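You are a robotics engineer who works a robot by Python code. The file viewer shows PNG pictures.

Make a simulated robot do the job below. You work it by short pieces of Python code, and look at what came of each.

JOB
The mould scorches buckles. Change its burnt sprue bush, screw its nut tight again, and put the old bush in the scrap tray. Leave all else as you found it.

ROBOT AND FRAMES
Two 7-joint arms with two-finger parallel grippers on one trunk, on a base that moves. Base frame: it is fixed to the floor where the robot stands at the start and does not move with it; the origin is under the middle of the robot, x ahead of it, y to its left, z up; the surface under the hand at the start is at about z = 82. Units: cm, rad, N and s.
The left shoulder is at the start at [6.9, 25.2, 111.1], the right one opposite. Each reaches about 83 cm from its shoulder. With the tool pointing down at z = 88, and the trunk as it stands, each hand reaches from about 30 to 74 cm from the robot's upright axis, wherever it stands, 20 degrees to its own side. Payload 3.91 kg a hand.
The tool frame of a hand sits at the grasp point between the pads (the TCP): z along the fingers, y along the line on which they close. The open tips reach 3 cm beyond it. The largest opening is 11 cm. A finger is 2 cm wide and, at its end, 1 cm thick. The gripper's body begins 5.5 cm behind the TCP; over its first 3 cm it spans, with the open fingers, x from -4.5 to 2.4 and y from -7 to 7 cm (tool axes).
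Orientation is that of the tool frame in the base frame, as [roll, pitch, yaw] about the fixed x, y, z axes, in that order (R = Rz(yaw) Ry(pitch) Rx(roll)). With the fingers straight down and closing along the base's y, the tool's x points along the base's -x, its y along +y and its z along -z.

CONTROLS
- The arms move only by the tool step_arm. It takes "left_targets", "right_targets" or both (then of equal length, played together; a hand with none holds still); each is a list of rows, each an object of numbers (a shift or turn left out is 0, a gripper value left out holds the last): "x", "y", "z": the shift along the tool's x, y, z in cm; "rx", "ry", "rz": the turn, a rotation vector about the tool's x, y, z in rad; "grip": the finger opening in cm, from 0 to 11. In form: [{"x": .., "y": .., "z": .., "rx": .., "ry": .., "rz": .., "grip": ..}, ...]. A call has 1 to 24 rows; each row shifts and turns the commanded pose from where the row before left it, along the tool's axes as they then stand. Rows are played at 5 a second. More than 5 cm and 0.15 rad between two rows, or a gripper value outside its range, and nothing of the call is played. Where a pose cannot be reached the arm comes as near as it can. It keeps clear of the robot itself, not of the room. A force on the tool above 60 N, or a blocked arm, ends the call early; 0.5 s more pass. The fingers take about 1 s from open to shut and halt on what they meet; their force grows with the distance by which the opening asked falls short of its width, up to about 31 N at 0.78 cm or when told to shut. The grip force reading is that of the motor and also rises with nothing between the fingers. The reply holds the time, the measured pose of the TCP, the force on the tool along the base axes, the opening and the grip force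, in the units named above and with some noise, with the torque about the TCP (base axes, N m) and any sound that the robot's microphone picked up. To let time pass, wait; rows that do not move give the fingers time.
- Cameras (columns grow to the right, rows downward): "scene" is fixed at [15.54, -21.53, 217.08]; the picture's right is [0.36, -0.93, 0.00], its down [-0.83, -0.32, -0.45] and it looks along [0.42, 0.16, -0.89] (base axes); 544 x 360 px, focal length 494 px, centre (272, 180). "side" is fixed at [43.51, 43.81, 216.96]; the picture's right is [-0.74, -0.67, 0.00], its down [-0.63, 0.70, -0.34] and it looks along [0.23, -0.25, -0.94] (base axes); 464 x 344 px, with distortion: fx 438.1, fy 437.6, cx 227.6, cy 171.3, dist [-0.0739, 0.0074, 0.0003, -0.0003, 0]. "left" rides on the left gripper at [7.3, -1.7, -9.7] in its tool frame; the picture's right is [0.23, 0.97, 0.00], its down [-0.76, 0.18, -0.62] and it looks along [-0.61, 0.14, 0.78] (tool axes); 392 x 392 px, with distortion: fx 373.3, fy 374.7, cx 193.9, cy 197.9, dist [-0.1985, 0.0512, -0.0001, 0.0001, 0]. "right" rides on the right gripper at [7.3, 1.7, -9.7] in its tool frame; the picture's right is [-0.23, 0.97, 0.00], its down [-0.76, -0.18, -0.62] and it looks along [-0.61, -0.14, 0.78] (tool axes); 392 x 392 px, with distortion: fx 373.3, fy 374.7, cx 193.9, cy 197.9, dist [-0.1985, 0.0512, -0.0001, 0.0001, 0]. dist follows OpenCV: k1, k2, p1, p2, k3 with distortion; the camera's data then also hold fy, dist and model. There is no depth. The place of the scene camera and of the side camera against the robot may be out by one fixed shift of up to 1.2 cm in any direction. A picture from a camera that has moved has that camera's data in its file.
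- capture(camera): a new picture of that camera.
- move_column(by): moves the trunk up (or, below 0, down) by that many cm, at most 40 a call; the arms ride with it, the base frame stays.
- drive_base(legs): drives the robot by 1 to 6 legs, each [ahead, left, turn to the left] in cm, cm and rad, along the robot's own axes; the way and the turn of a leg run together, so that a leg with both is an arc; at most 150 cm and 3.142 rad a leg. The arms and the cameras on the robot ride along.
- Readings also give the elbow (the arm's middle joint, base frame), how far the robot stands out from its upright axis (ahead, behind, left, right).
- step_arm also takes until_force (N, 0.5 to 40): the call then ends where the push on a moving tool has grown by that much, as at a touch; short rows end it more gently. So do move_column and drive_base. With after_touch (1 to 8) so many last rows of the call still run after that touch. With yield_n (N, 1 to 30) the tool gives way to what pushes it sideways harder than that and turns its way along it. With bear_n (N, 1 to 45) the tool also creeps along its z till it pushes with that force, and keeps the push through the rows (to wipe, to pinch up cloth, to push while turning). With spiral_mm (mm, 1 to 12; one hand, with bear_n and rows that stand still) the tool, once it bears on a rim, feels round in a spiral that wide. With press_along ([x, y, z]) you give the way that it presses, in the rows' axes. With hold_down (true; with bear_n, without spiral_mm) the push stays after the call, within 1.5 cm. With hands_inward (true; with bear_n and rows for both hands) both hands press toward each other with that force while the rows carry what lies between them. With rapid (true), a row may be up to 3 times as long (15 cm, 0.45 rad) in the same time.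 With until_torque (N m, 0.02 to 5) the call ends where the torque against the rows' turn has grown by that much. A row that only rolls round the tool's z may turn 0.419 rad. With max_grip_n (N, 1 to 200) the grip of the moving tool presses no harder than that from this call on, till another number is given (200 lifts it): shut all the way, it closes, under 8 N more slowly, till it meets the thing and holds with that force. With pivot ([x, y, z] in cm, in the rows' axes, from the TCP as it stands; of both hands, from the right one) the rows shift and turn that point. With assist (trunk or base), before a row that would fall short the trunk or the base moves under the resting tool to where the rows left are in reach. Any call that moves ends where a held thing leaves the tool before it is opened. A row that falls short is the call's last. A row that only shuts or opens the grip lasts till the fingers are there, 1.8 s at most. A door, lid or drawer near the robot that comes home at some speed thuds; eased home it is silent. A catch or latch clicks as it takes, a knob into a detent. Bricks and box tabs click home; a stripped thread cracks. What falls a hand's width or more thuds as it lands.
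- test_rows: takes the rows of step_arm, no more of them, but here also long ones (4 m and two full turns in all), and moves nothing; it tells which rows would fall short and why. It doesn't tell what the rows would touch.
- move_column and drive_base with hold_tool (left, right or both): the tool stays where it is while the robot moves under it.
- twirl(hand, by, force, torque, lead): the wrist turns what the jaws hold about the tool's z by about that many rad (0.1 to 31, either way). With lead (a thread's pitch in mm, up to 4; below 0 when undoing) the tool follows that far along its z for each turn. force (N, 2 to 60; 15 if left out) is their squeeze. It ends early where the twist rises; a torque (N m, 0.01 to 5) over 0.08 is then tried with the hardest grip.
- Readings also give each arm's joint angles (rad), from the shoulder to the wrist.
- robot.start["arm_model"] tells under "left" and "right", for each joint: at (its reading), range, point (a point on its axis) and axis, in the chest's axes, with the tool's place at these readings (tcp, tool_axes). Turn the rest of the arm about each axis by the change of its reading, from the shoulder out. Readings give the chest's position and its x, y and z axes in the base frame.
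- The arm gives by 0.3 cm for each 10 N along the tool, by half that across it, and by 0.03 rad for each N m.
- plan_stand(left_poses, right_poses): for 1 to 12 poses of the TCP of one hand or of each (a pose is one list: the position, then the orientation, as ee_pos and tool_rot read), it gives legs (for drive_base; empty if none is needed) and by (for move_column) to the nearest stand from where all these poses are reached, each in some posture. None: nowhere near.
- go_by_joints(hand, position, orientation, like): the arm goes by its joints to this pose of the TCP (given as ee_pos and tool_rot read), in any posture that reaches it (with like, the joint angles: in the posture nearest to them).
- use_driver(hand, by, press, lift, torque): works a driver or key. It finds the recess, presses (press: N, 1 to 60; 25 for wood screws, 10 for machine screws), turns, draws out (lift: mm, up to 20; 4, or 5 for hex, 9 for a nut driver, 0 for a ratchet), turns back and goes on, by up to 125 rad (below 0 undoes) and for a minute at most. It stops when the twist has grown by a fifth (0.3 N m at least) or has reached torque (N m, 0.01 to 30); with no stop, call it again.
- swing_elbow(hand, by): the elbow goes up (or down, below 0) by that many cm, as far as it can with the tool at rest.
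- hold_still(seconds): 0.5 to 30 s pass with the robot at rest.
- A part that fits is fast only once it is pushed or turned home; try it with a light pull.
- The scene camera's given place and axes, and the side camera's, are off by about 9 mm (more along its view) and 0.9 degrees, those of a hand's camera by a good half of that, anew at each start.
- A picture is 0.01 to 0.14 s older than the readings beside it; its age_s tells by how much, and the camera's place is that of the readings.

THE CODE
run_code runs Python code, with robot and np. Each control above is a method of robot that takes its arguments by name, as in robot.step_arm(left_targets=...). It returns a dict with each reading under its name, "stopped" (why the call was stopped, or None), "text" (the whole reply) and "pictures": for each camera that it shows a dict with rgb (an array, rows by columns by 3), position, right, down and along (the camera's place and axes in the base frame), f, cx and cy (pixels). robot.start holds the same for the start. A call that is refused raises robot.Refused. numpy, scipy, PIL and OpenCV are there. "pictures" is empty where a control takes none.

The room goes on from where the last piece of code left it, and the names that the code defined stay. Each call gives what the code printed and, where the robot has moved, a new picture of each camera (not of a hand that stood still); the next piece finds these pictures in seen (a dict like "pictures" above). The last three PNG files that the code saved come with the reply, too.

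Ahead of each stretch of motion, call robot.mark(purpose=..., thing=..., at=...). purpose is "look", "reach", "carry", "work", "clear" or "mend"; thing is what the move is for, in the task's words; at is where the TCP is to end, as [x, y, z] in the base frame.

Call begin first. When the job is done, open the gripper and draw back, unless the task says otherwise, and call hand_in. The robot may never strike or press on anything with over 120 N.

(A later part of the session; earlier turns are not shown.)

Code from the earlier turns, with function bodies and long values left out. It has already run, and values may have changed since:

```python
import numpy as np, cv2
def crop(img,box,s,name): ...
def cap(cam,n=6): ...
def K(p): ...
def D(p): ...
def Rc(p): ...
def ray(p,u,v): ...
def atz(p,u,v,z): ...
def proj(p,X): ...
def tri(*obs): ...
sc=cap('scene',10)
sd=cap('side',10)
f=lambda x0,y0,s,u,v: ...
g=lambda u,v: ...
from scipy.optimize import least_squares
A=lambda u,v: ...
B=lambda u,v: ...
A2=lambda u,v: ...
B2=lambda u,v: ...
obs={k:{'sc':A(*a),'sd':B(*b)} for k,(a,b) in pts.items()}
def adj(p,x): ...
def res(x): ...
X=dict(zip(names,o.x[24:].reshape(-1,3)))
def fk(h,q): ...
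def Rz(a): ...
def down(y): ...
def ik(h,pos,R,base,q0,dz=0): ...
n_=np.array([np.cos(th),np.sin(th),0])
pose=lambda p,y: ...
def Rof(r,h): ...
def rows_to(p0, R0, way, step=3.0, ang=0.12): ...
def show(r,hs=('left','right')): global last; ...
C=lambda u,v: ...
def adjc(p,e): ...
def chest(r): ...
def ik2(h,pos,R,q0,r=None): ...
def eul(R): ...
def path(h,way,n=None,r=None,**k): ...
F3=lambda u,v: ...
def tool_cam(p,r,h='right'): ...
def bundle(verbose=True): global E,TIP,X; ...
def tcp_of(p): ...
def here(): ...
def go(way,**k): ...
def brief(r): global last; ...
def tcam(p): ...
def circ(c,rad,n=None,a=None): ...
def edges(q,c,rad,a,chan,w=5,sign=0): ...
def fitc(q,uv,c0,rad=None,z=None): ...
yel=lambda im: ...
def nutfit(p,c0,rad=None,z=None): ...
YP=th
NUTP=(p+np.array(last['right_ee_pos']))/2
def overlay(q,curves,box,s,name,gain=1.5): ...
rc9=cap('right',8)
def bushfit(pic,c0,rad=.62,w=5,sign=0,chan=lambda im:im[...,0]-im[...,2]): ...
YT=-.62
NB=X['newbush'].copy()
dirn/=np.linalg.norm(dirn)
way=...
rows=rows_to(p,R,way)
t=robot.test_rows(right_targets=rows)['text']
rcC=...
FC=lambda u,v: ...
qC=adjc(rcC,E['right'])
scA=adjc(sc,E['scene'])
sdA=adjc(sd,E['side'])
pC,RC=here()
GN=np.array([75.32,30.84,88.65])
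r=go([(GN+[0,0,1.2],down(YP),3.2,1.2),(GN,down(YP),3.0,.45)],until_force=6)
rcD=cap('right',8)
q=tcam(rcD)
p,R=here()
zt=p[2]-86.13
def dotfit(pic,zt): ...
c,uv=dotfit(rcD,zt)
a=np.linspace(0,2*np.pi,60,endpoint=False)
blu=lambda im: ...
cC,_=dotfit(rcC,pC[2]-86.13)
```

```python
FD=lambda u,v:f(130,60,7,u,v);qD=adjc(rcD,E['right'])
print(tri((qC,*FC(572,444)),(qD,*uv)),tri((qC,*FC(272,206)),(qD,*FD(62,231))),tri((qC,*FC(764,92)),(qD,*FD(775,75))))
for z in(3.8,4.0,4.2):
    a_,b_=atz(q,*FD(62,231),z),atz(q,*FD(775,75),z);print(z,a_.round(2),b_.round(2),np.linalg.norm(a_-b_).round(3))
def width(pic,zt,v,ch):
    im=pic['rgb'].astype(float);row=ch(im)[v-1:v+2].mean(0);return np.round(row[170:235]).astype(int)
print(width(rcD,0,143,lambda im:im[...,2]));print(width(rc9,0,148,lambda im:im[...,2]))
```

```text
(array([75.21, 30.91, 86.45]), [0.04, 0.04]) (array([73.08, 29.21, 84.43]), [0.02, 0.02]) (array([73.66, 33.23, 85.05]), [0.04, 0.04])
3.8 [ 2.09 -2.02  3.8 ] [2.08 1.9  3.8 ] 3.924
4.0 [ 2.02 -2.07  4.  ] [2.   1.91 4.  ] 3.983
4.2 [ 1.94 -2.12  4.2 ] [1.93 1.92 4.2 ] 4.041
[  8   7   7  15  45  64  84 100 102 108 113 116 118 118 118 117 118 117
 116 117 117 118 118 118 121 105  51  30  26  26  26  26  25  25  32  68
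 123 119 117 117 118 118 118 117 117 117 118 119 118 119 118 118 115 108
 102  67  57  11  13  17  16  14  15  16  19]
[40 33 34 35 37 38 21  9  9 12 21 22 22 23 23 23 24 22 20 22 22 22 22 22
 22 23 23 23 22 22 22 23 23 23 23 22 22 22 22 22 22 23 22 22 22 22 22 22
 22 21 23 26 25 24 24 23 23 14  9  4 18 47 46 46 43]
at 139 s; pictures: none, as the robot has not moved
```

```python
robot.mark(purpose='reach',thing='new sprue bush',at=[75.3,30.88,88.6])
r=robot.step_arm(right_targets=[dict(z=.22,y=-.05,grip=2.6),dict(grip=0.)]);brief(r)
rcE=cap('right',8);print(dotfit(rcE,2.4))
if 1.6<r['right_opening']<2.2:
    robot.mark(purpose='carry',thing='new sprue bush',at=[75.3,30.88,91.6])
    r=robot.step_arm(right_targets=[dict(z=-.4)]*3+[dict(z=-.6)]*3,until_force=15);brief(r)
rcF=cap('right',8);c,uv=dotfit(rcF,2.4);print(c,uv)
overlay(tcam(rcF),[(circ(c,.98),(0,255,0)),(circ(c+[0,0,1.4],1.0),(0,255,255)),(circ(c+[0,0,3.25],.58),(255,0,0))],(150,50,260,190),8,'a.png',gain=1.3)
```

```text
stopped: None | t 139.8 tcp [75.3  30.92 88.72] [3.139e+00 2.000e-03 2.951e+00] read [75.33, 30.93, 88.64] F [-0.5, 0.2, 2.9] M [0.0, -0.02, 0.0] open 1.82 grip 30.6 q [1.948, -0.044, -1.504, 1.297, -1.714, 1.602, -1.609]
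  > right joints allow a turn about the tool's z of: [4.712, -1.396]
(array([ 0.012, -0.003,  2.4  ]), array([202.6 , 146.41]))
stopped: None | t 141.5 tcp [75.4  30.96 91.59] [3.140e+00 1.000e-03 2.949e+00] read [75.32, 31.03, 91.67] F [0.0, 0.1, -1.3] M [-0.03, 0.0, 0.0] open 1.82 grip 30.5 q [1.991, -0.045, -1.473, 1.299, -1.681, 1.642, -1.607]
  > right joints allow a turn about the tool's z of: [4.712, -1.396]
[ 0.012 -0.003  2.4  ] [202.6  146.41]
at 142 s; pictures: scene, right, side, a.png
```

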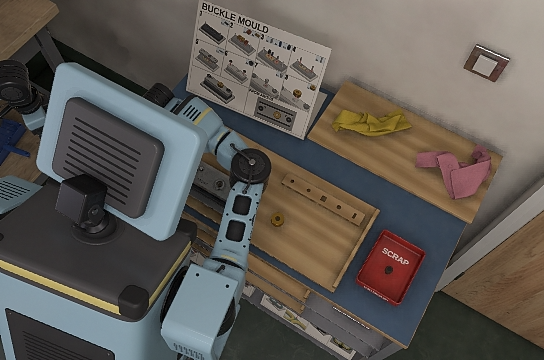

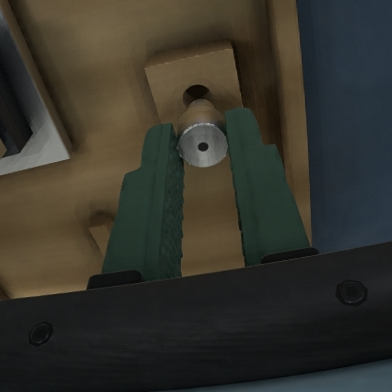

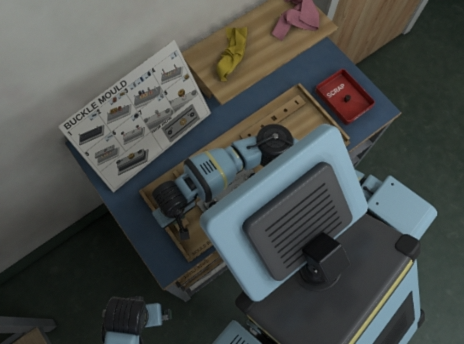

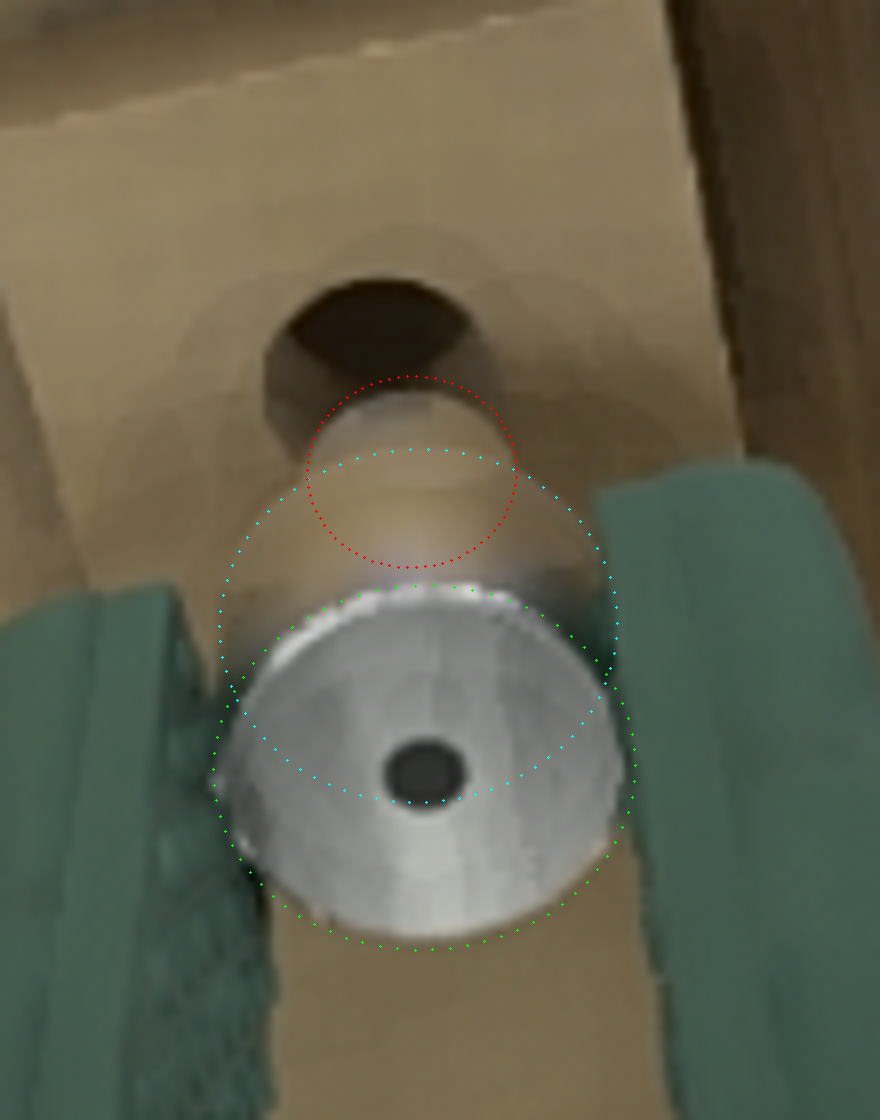

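```python
p,R=here();T=np.array([68.18,12.6]);dirn=np.r_[T-p[:2],0];dirn/=np.linalg.norm(dirn)
way=[(p+[0,0,3]+.7*dirn,R,None,3.2),(np.r_[p[:2],98]+3.5*dirn,down(YP),None,2.5),(np.r_[T,98.3]-4*dirn,down(YP),None,3),(np.r_[T,97.6]-dirn,down(YP),None,1.7),(np.r_[T,96.6],down(YP),None,.8)]
rows=rows_to(p,R,way);t=robot.test_rows(right_targets=rows)['text'];print(len(rows),t)
robot.mark(purpose='carry',thing='new sprue bush',at=[*T,92.6])
r=robot.step_arm(right_targets=rows);brief(r)
rcG=cap('right',8);c,uv=dotfit(rcG,2.47);print(c,uv);p,R=here();zs=p[2]-89.42
overlay(tcam(rcG),[(circ([c[0],c[1],5.62],.58),(255,0,0)),(circ([c[0],c[1],zs],1.05),(255,255,0)),(circ([c[0],c[1],zs],1.4),(255,255,0)),(circ([c[0],c[1],zs+.6],.64),(255,0,255))],(160,55,245,175),10,'a.png',gain=1.6)
```

```text
12 every row is in reach
stopped: None | t 144.3 tcp [68.   12.67 96.52] [ 3.141 -0.004  2.952] read [67.98, 12.52, 96.47] F [0.3, -0.2, -0.4] M [0.03, -0.01, 0.05] open 1.82 grip 30.9 q [2.058, 0.545, -1.414, 2.026, -1.517, 1.709, -1.459]
  > right joints allow a turn about the tool's z of: [4.363, -1.396]
[-0.029 -0.01   2.47 ] [202.6  146.41]
at 144 s; pictures: scene, right, side, a.png
```

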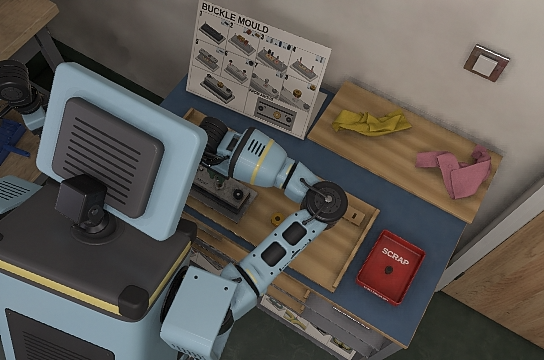

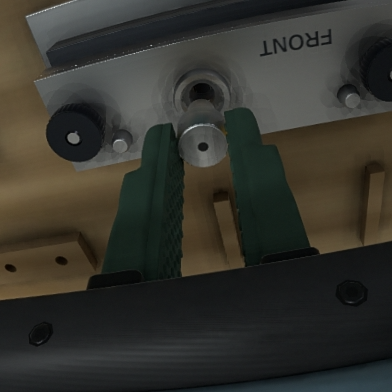

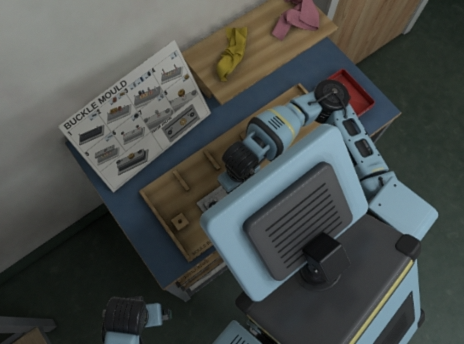

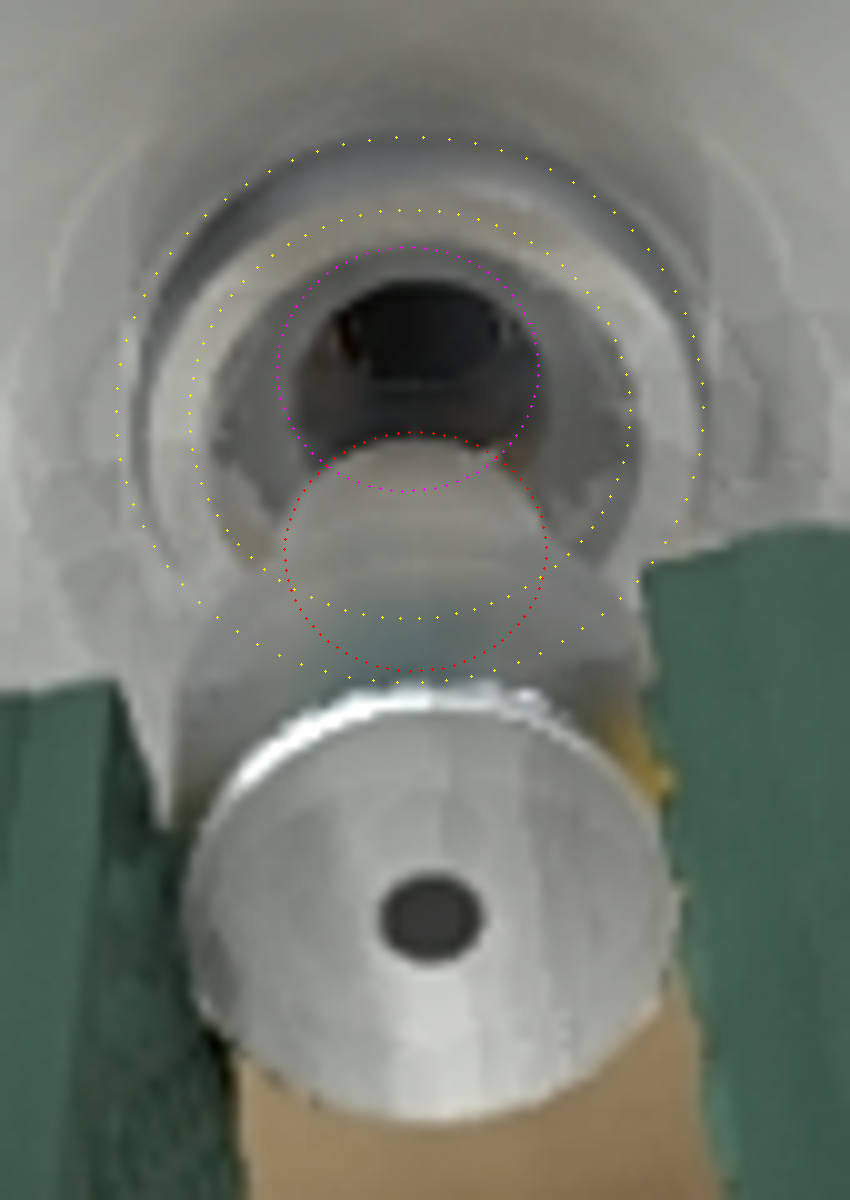

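```python
q=tcam(rcG);FG=lambda u,v:f(160,55,10,u,v)
# near rim of the counterbore and of the bore, and their side extremes
for rad,z,pp in[(1.03,zs,[(420,242),(210,430),(640,425)]),(.62,zs+.6,[(418,280),(292,395),(547,395)])]:
    P3=np.array([atz(q,*FG(*u),z) for u in pp]);o=least_squares(lambda x:np.linalg.norm(P3[:,:2]-x,axis=1)-rad,[0,0]);print(o.x.round(3),o.fun.round(3))
    if rad>1:seat=o.x
d=seat-c[:2];print('offset',d)
robot.mark(purpose='carry',thing='new sprue bush',at=[68.15,12.62,92.6])
r=robot.step_arm(right_targets=[dict(x=d[0]*.5,y=d[1]*.5,z=.4),dict(x=d[0]*.5,y=d[1]*.5,z=.4),dict(z=.4),dict(z=.3)],until_force=4);brief(r)
rcH=cap('right',8);p,R=here();zs=p[2]-89.42
overlay(tcam(rcH),[(circ([c[0],c[1],5.62],.58),(255,0,0)),(circ([c[0],c[1],zs],1.03),(255,255,0)),(circ([c[0],c[1],zs],1.34),(255,255,0)),(circ([c[0],c[1],zs+.6],.62),(255,0,255))],(160,55,245,175),10,'a.png',gain=1.6)
```

```text
[-0.177  0.031] [-0.     0.001  0.001]
[-0.184  0.013] [-0.001  0.008  0.008]
offset [-0.14820147  0.04065566]
stopped: None | t 145.6 tcp [68.18 12.64 94.92] [-3.141e+00 -3.000e-03  2.950e+00] read [68.2, 12.53, 94.93] F [0.1, -0.1, 0.0] M [-0.01, -0.01, 0.0] open 1.82 grip 30.9 q [2.042, 0.548, -1.45, 2.025, -1.546, 1.676, -1.466]
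  > right joints allow a turn about the tool's z of: [4.363, -1.396]
at 146 s; pictures: scene, right, side, a.png
```

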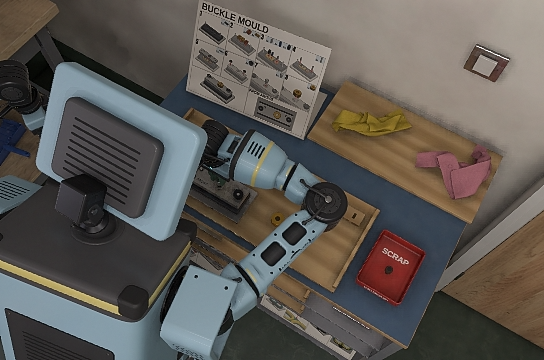

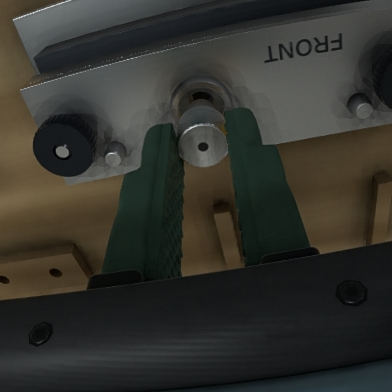

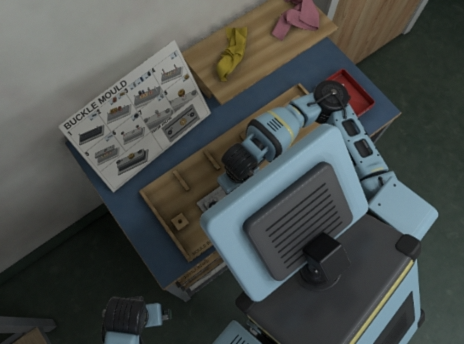

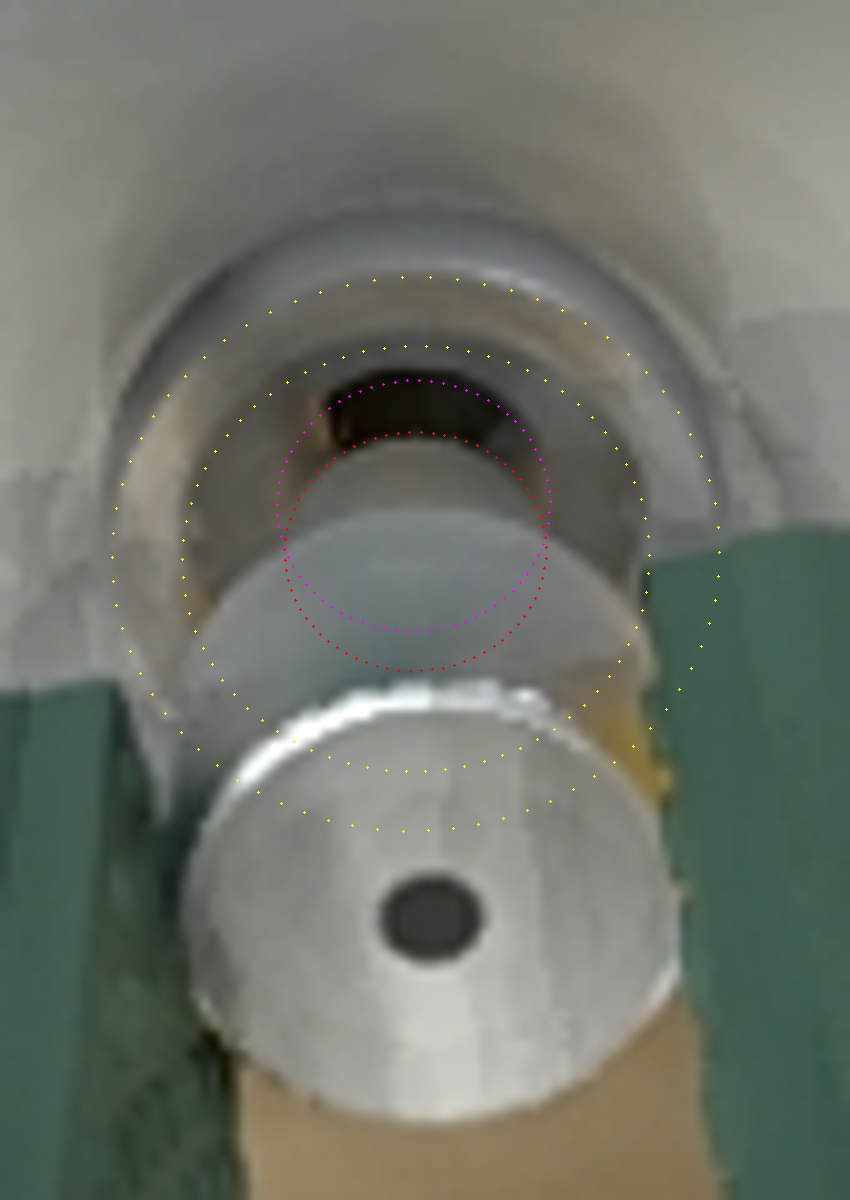

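```python
robot.mark(purpose='work',thing='new sprue bush',at=[68.15,12.62,92.65])
r=robot.step_arm(right_targets=[dict(x=.03,z=.2)]+[dict(z=.2)]*14,until_force=6);brief(r)
rcI=cap('right',8);print(dotfit(rcI,2.47))
overlay(tcam(rcI),[],(130,50,280,220),6,'a.png')
```

```text
stopped: stopped in row 14 (right hand): the force on the tool changed by as much as was asked; the commanded pose now lies on the row's line, as far along as the tool got | t 148.9 tcp [68.24 12.64 92.64] [-3.14e+00 -3.00e-03  2.95e+00] read [68.22, 12.66, 92.74] F [-0.2, -0.5, 0.1] M [-0.03, -0.02, 0.0] open 1.82 grip 31.6 q [2.004, 0.55, -1.477, 2.026, -1.597, 1.648, -1.47]
  > right joints allow a turn about the tool's z of: [4.538, -1.396]
  > stopped in row 14 (right hand): the force on the tool changed by as much as was asked; the commanded pose now lies on the row's line, as far along as the tool got
(array([-0.03 , -0.013,  2.47 ]), array([202.54, 146.45]))
at 149 s; pictures: scene, right, side, a.png
```

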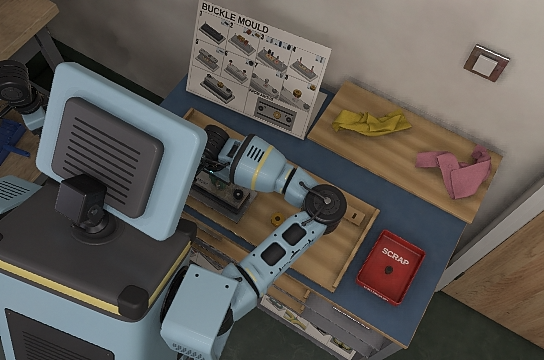

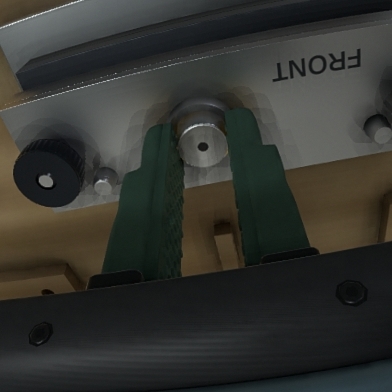

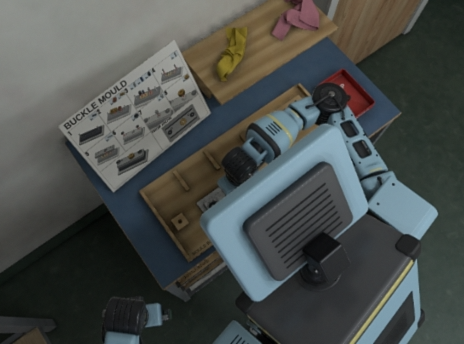

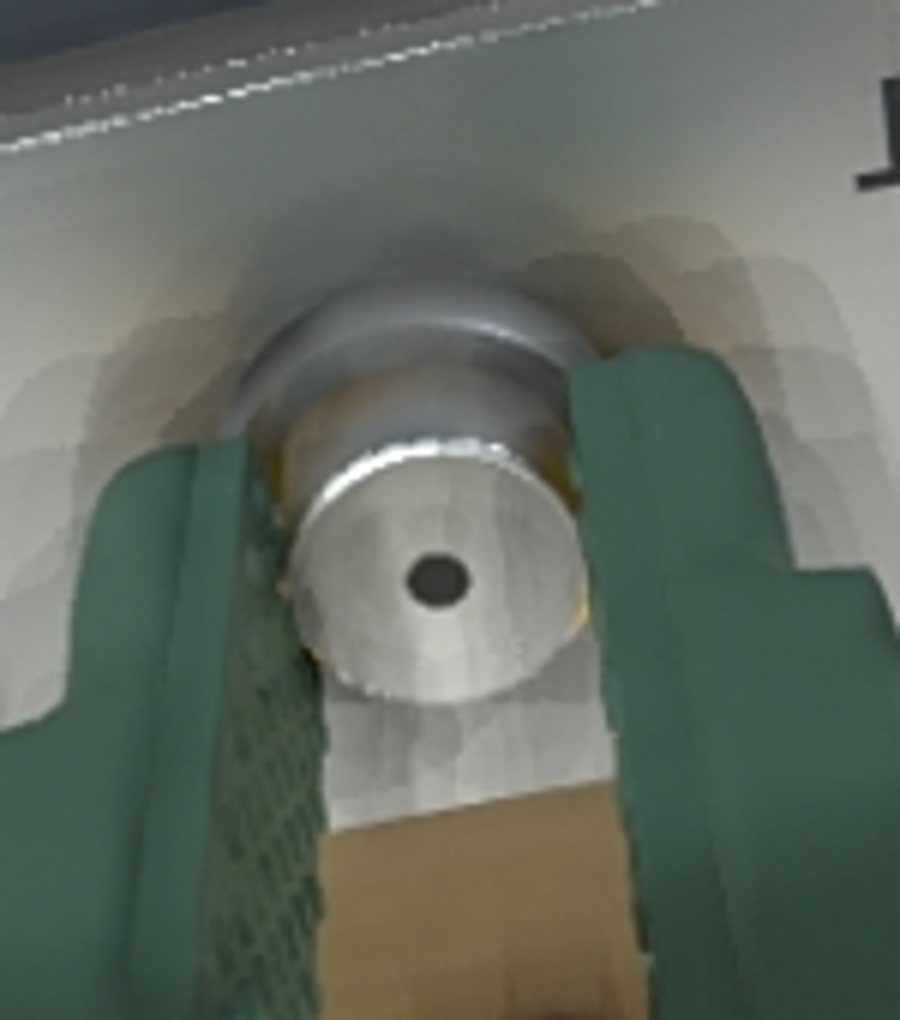

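```python
r=robot.step_arm(right_targets=[dict(z=0.)]*4,bear_n=15);brief(r)
rcJ=cap('right',8);print(dotfit(rcJ,2.47))
overlay(tcam(rcJ),[],(130,50,280,220),6,'a.png')
```

```text
stopped: None | t 149.9 tcp [68.16 12.68 92.69] [ 3.14  -0.     2.949] read [68.21, 12.66, 92.73] F [-0.6, -0.9, 15.2] M [-0.1, 0.03, 0.02] open 1.82 grip 31.4 q [2.002, 0.548, -1.477, 2.026, -1.602, 1.648, -1.47]
  > right joints allow a turn about the tool's z of: [4.538, -1.396]
(array([-0.032, -0.015,  2.47 ]), array([202.5, 146.5]))
at 150 s; pictures: scene, side, a.png
```

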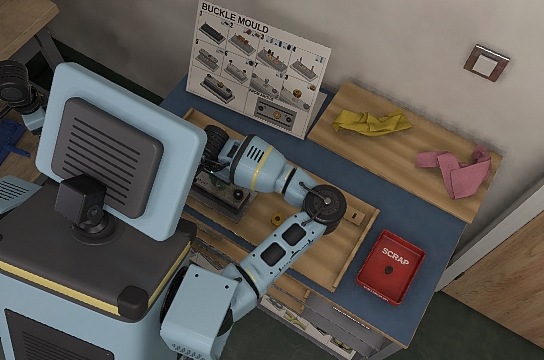

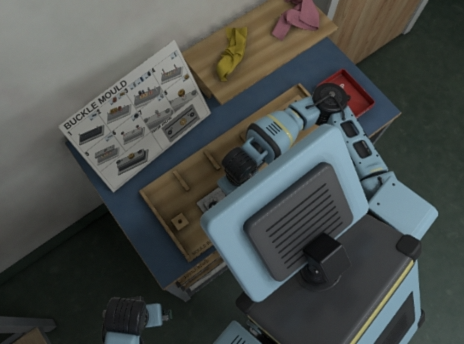

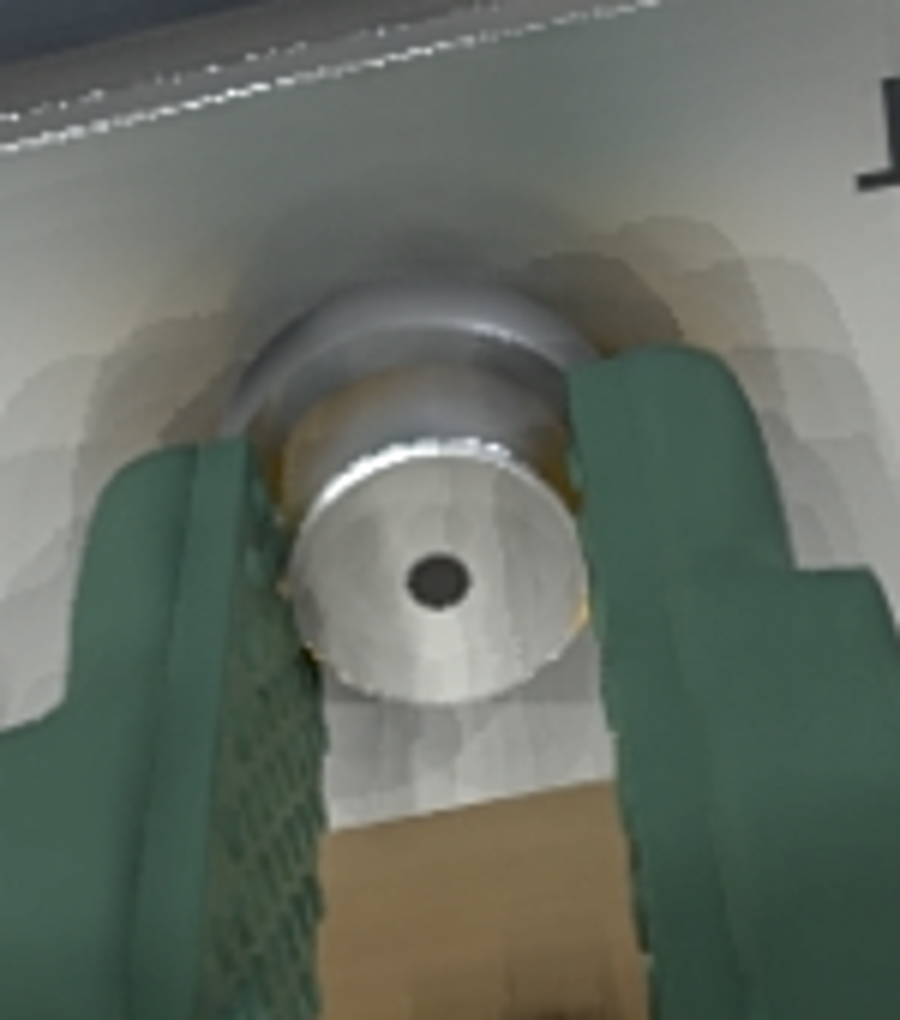

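```python
robot.mark(purpose='clear',thing='new sprue bush',at=[68.2,12.65,95])
r=robot.step_arm(right_targets=[dict(grip=3.8)]);brief(r)
rcK=cap('right',6);p,R=here()
N2=NUTP[:2];dirn=np.r_[N2-p[:2],0];dirn/=np.linalg.norm(dirn)
way=[(p+[0,0,2.2],R,4.2,2.2),(np.r_[p[:2],96.5]+2*dirn,down(YP),5,2.6),(np.r_[N2,96.3]-5*dirn,down(YP),5.4,3),(np.r_[N2,94]-1.2*dirn,down(YP),5.4,2.3),(np.r_[N2,91],down(YP),5.4,1.7),(np.r_[N2,88.6],down(YP),5.4,1.0)]
robot.mark(purpose='reach',thing='nut',at=NUTP.tolist())
r=robot.step_arm(right_targets=rows_to(p,R,way));brief(r)
rcL=cap('right',8);p,R=here();z=p[2]-NUTP[2]+1.53
c=R.T@(NUTP-[0,0,1.53]-p);print(c)
def nutouter(pic,c):
    q=tcam(pic);a=np.linspace(1.4,2*np.pi-1.4,40);c=np.array(c,float)
    for i in range(2):
        uo=edges(q,c,1.85,a,yel,w=7,sign=-1);o=fitc(q,uo,c,z=c[2]);c[:2]=o[0][:2]
    return o,fitc(q,uo,c,rad=1.85)
print(nutouter(rcL,c))
overlay(tcam(rcK),[],(130,50,280,220),6,'a.png');overlay(tcam(rcL),[(circ(c,1.85),(0,255,0))],(130,50,280,220),6,'b.png')
```

```text
stopped: None | t 151.3 tcp [68.16 12.56 92.74] [-3.138 -0.007  2.951] read [68.24, 12.66, 92.74] F [0.8, -1.0, 0.0] M [-0.03, 0.02, 0.0] open 3.83 grip 0.1 q [2.002, 0.548, -1.475, 2.023, -1.595, 1.651, -1.471]
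  > right joints allow a turn about the tool's z of: [4.538, -1.396]
stopped: None | t 154.4 tcp [66.29 -5.52 87.7 ] [ 3.139e+00 -1.000e-03  2.952e+00] read [66.39, -5.76, 87.75] F [-0.8, -0.1, -0.6] M [0.0, -0.03, 0.0] open 5.44 grip 0.0 q [1.859, 1.122, -1.47, 2.213, -1.702, 1.548, -1.857]
  > right joints allow a turn about the tool's z of: [4.887, -1.047]
[ 0.05149221 -0.15897067  2.74264158]
((array([0.223, 0.003, 1.822]), 0.008), (array([ 0.12 , -0.017,  2.929]), 0.008))
at 154 s; pictures: scene, right, side, a.png, b.png
```

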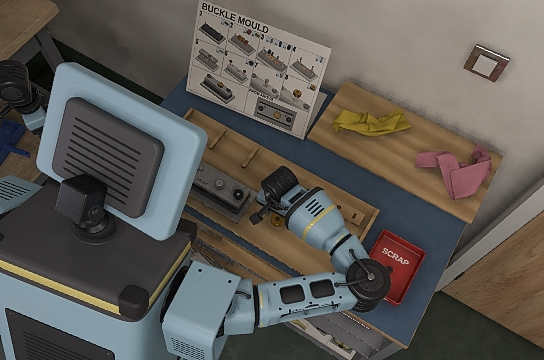

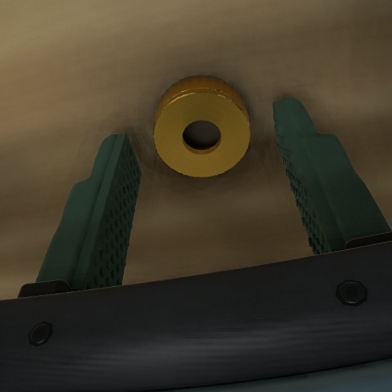

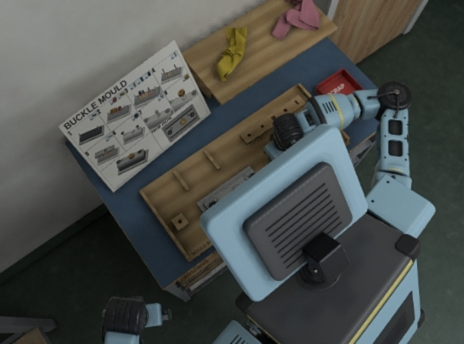

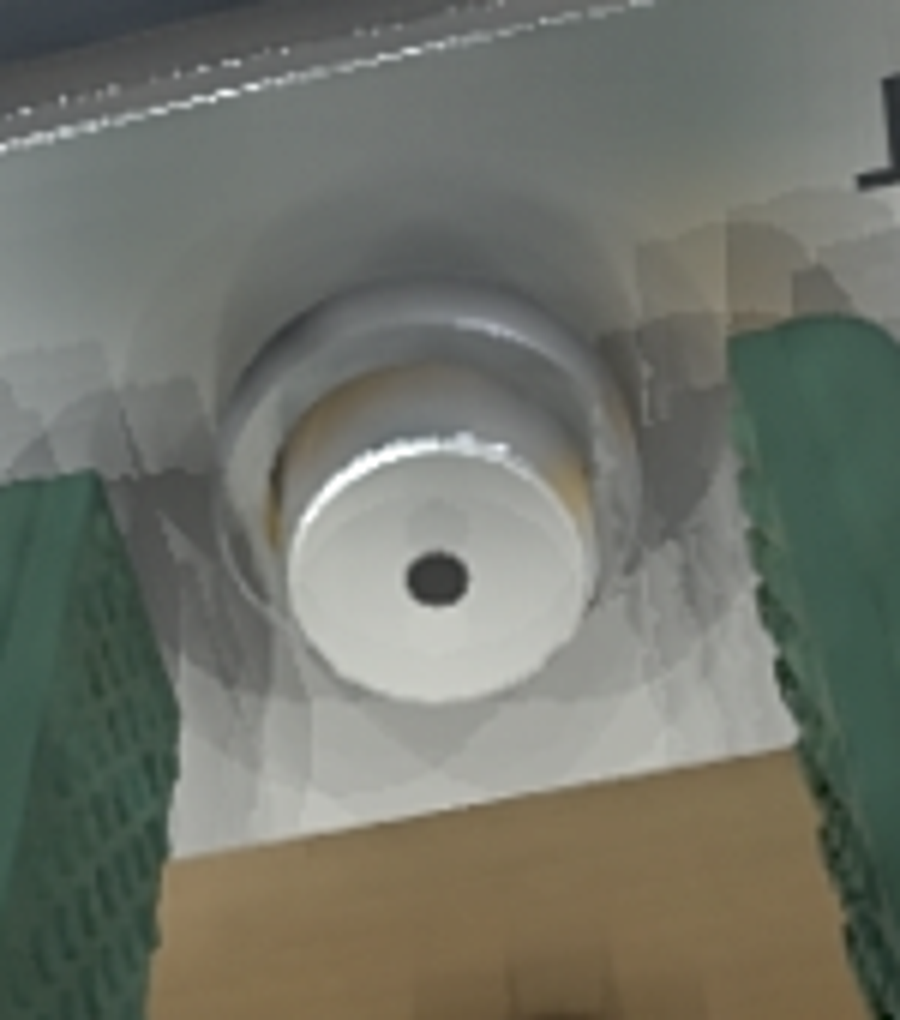

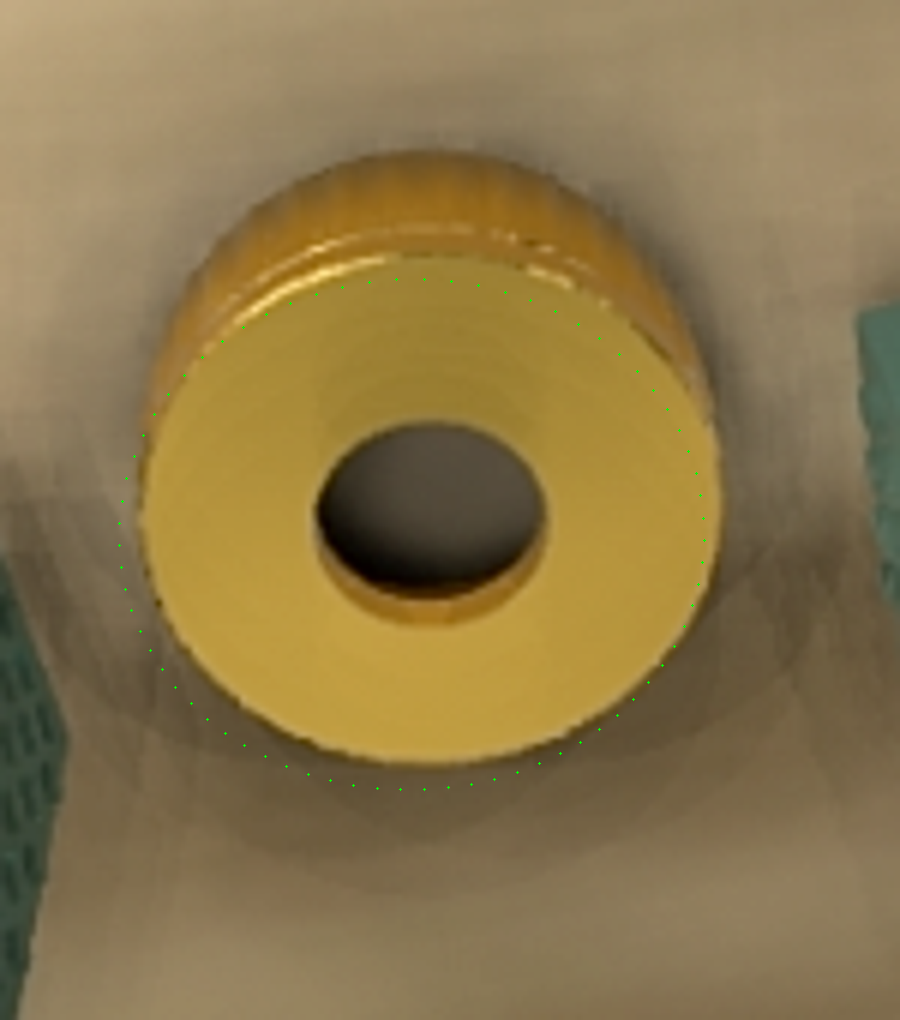

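```python
r=robot.step_arm(right_targets=[dict(x=.06,z=.5,grip=5),dict(x=.06,z=.45,grip=4.7),dict(z=.25),dict(z=.15)],until_force=5);brief(r)
rcM=cap('right',6);o=nutouter(rcM,[0,0,1.55]);print(o)
cm=o[1][0]
if abs(cm[0])<.12 and abs(cm[1])<.2 and 1.35<cm[2]<1.8:
    r=robot.step_arm(right_targets=[dict(grip=0.)]);brief(r)
    rcM=cap('right',6);print(nutouter(rcM,[0,0,1.55]))
```

```text
stopped: None | t 155.6 tcp [66.25 -5.42 86.58] [3.137 0.006 2.951] read [66.2, -5.5, 86.36] F [0.2, -0.2, -0.3] M [-0.03, 0.03, 0.01] open 4.73 grip 0.1 q [1.831, 1.121, -1.482, 2.211, -1.738, 1.522, -1.855]
  > right joints allow a turn about the tool's z of: [4.887, -1.047]
((array([ 0.098, -0.114,  1.842]), 0.006), (array([ 0.068, -0.12 ,  1.598]), 0.006))
stopped: None | t 156.3 tcp [66.24 -5.43 86.57] [3.138 0.006 2.951] read [66.19, -5.5, 86.36] F [0.0, 0.3, 0.3] M [-0.01, -0.02, 0.0] open 3.66 grip 30.5 q [1.831, 1.121, -1.482, 2.211, -1.738, 1.524, -1.854]
  > right joints allow a turn about the tool's z of: [4.887, -1.047]
((array([0.082, 0.009, 1.85 ]), 0.01), (array([0.083, 0.009, 1.549]), 0.01))
at 156 s; pictures: scene, right, side
```

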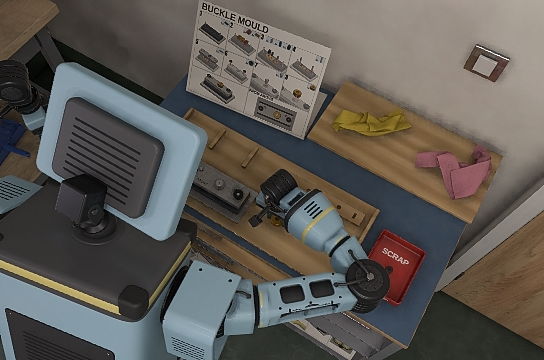

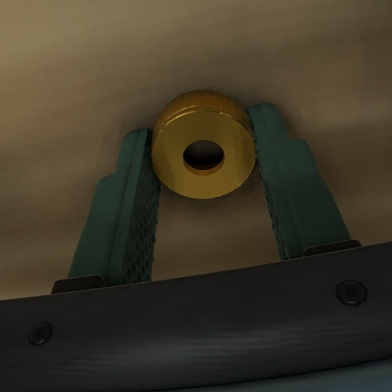

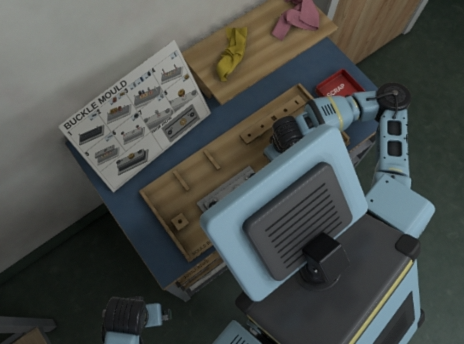

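```python
p,R=here();T=np.array([68.2,12.64])+.11*n_[:2];dirn=np.r_[T-p[:2],0];dirn/=np.linalg.norm(dirn)
way=[(p+[0,0,3],R,None,3.2),(np.r_[p[:2],94]+1.5*dirn,down(YP),None,2.6),(np.r_[p[:2],96.8]+5.5*dirn,down(YP),None,2.6),(np.r_[T,97]-3.5*dirn,down(YP),None,3.2),(np.r_[T,96.5]-.8*dirn,down(YP),None,1.5),(np.r_[T,95.6],down(YP),None,.7)]
rows=rows_to(p,R,way);t=robot.test_rows(right_targets=rows)['text'];print(len(rows),t)
robot.mark(purpose='carry',thing='nut',at=[*T,92.9])
r=robot.step_arm(right_targets=rows);brief(r)
rcN=cap('right',8);o=nutouter(rcN,[0.08,0,1.55]);print(o);cn=o[1][0];p,R=here();zs=p[2]-89.42
overlay(tcam(rcN),[(circ([cn[0],cn[1],zs],1.34),(255,255,0)),(circ([cn[0],cn[1],zs+.6],1.4),(255,0,255))],(140,50,270,210),7,'a.png',gain=1.6)
```

```text
12 every row is in reach
stopped: None | t 159.1 tcp [68.15 12.48 95.41] [ 3.141e+00 -3.000e-03  2.950e+00] read [68.28, 12.49, 95.44] F [0.0, -0.5, -1.3] M [0.02, 0.0, 0.01] open 3.66 grip 31.3 q [2.035, 0.55, -1.431, 2.023, -1.546, 1.691, -1.47]
  > right joints allow a turn about the tool's z of: [4.363, -1.396]
((array([0.074, 0.006, 1.84 ]), 0.035), (array([ 4.100e-02, -1.000e-03,  1.605e+00]), 0.035))
at 159 s; pictures: scene, right, side, a.png
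```

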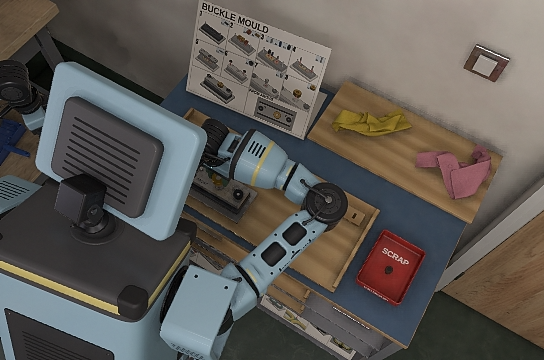

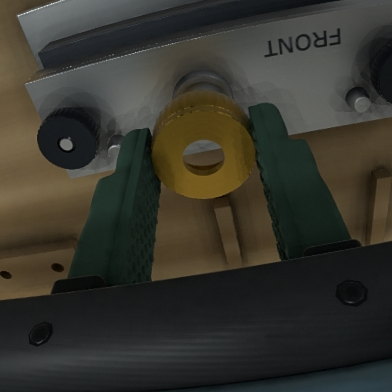

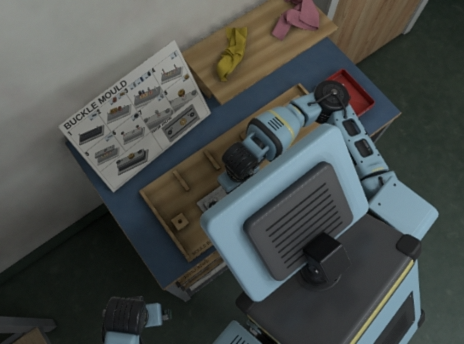

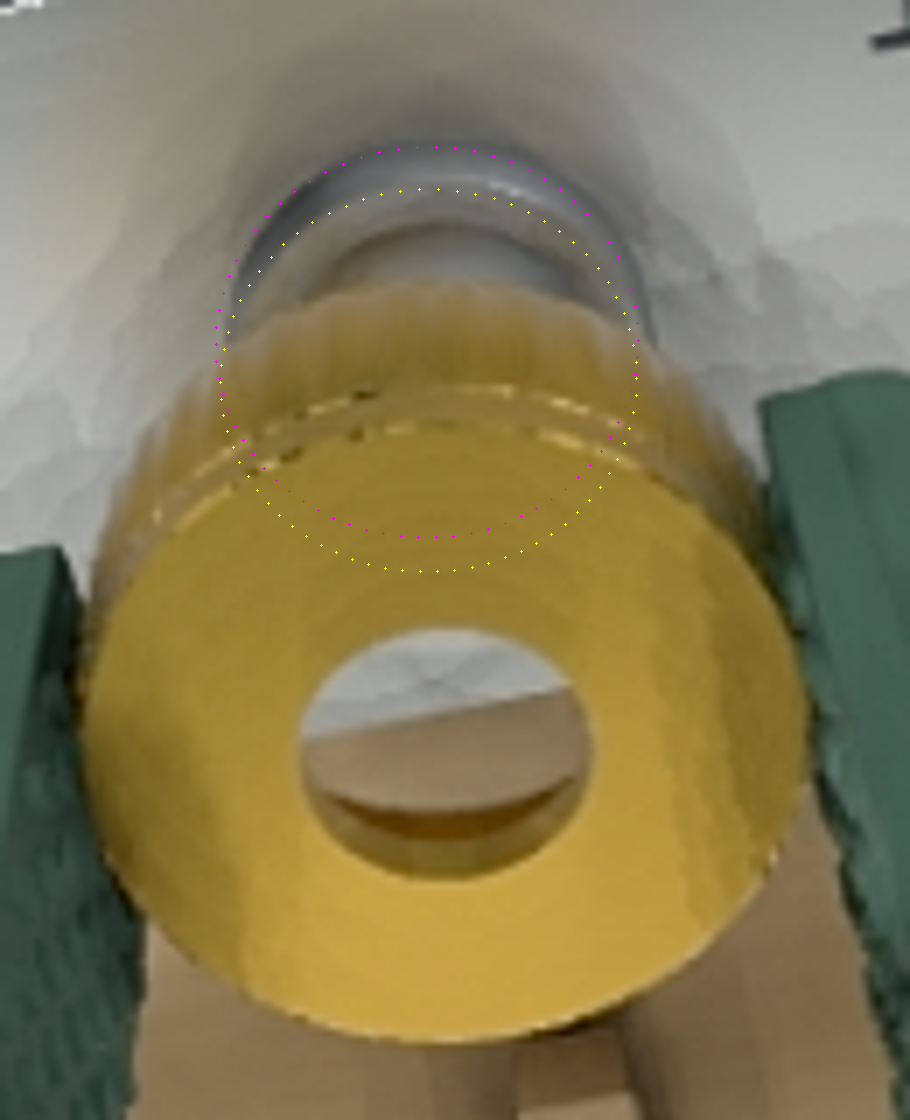

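```python
r=robot.step_arm(right_targets=[dict(y=.07,z=.5),dict(z=.5),dict(z=.4),dict(z=.4)]+[dict(z=.2)]*10,until_force=4);brief(r)
rcO=cap('right',8);o=nutouter(rcO,[0.08,0,1.55]);print(o)
overlay(tcam(rcO),[],(40,20,392,260),3,'a.png',gain=1.4)
```

```text
stopped: stopped in row 11 (right hand): the force on the tool changed by as much as was asked; the commanded pose now lies on the row's line, as far along as the tool got | t 161.8 tcp [68.27 12.63 92.77] [ 3.139e+00 -1.000e-03  2.951e+00] read [68.2, 12.52, 92.75] F [-0.6, 3.0, 0.3] M [0.04, 0.05, 0.02] open 3.66 grip 31.2 q [1.986, 0.552, -1.463, 2.028, -1.607, 1.655, -1.473]
  > right joints allow a turn about the tool's z of: [4.538, -1.396]
  > stopped in row 11 (right hand): the force on the tool changed by as much as was asked; the commanded pose now lies on the row's line, as far along as the tool got
((array([0.098, 0.01 , 1.845]), 0.007), (array([0.078, 0.007, 1.583]), 0.007))
at 162 s; pictures: scene, right, side, a.png
```

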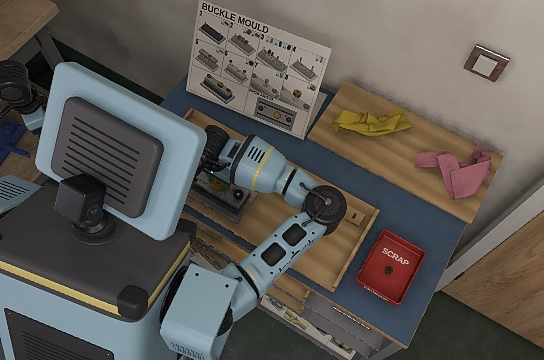

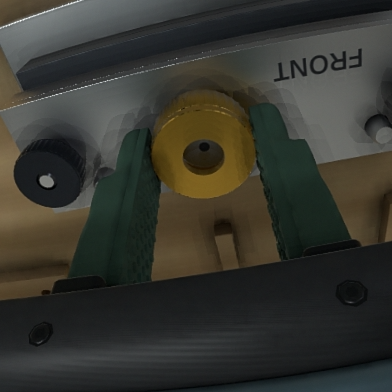

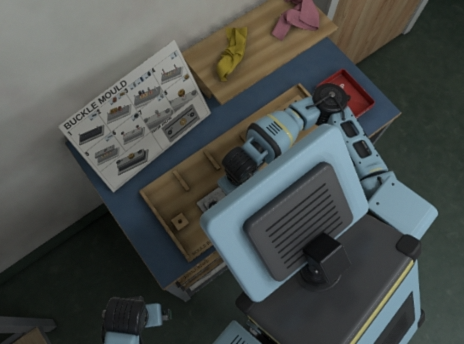

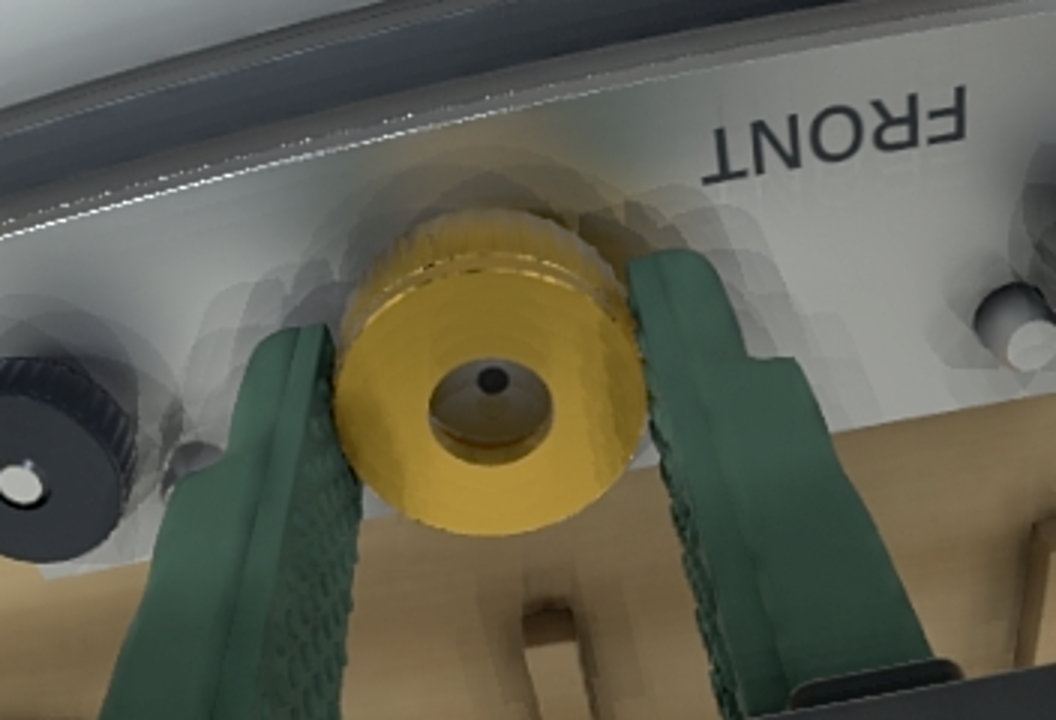

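```python
robot.mark(purpose='work',thing='nut',at=[68.17,12.62,92.2])
r=robot.step_arm(right_targets=[dict(rz=.25)]*12,bear_n=5,until_torque=.3,pivot=[.05,0,0]);brief(r)
rcP=cap('right',8);o=nutouter(rcP,[0.08,0,1.55]);print(o)
overlay(tcam(rcP),[],(40,20,392,260),3,'a.png',gain=1.4)
```

```text
stopped: None | t 164.6 tcp [67.88 12.65 92.68] [-3.139e+00  1.000e-03 -4.200e-02] read [67.98, 12.56, 92.51] F [-7.5, 2.2, 3.6] M [-0.01, 0.03, 0.04] open 3.66 grip 31.0 q [1.892, 0.538, -1.361, 2.032, -1.658, 1.742, 1.518]
  > right joints allow a turn about the tool's z of: [1.396, -4.538]
((array([ 0.091, -0.002,  1.852]), 0.063), (array([ 0.102, -0.   ,  1.534]), 0.063))
at 165 s; pictures: scene, right, side, a.png
```

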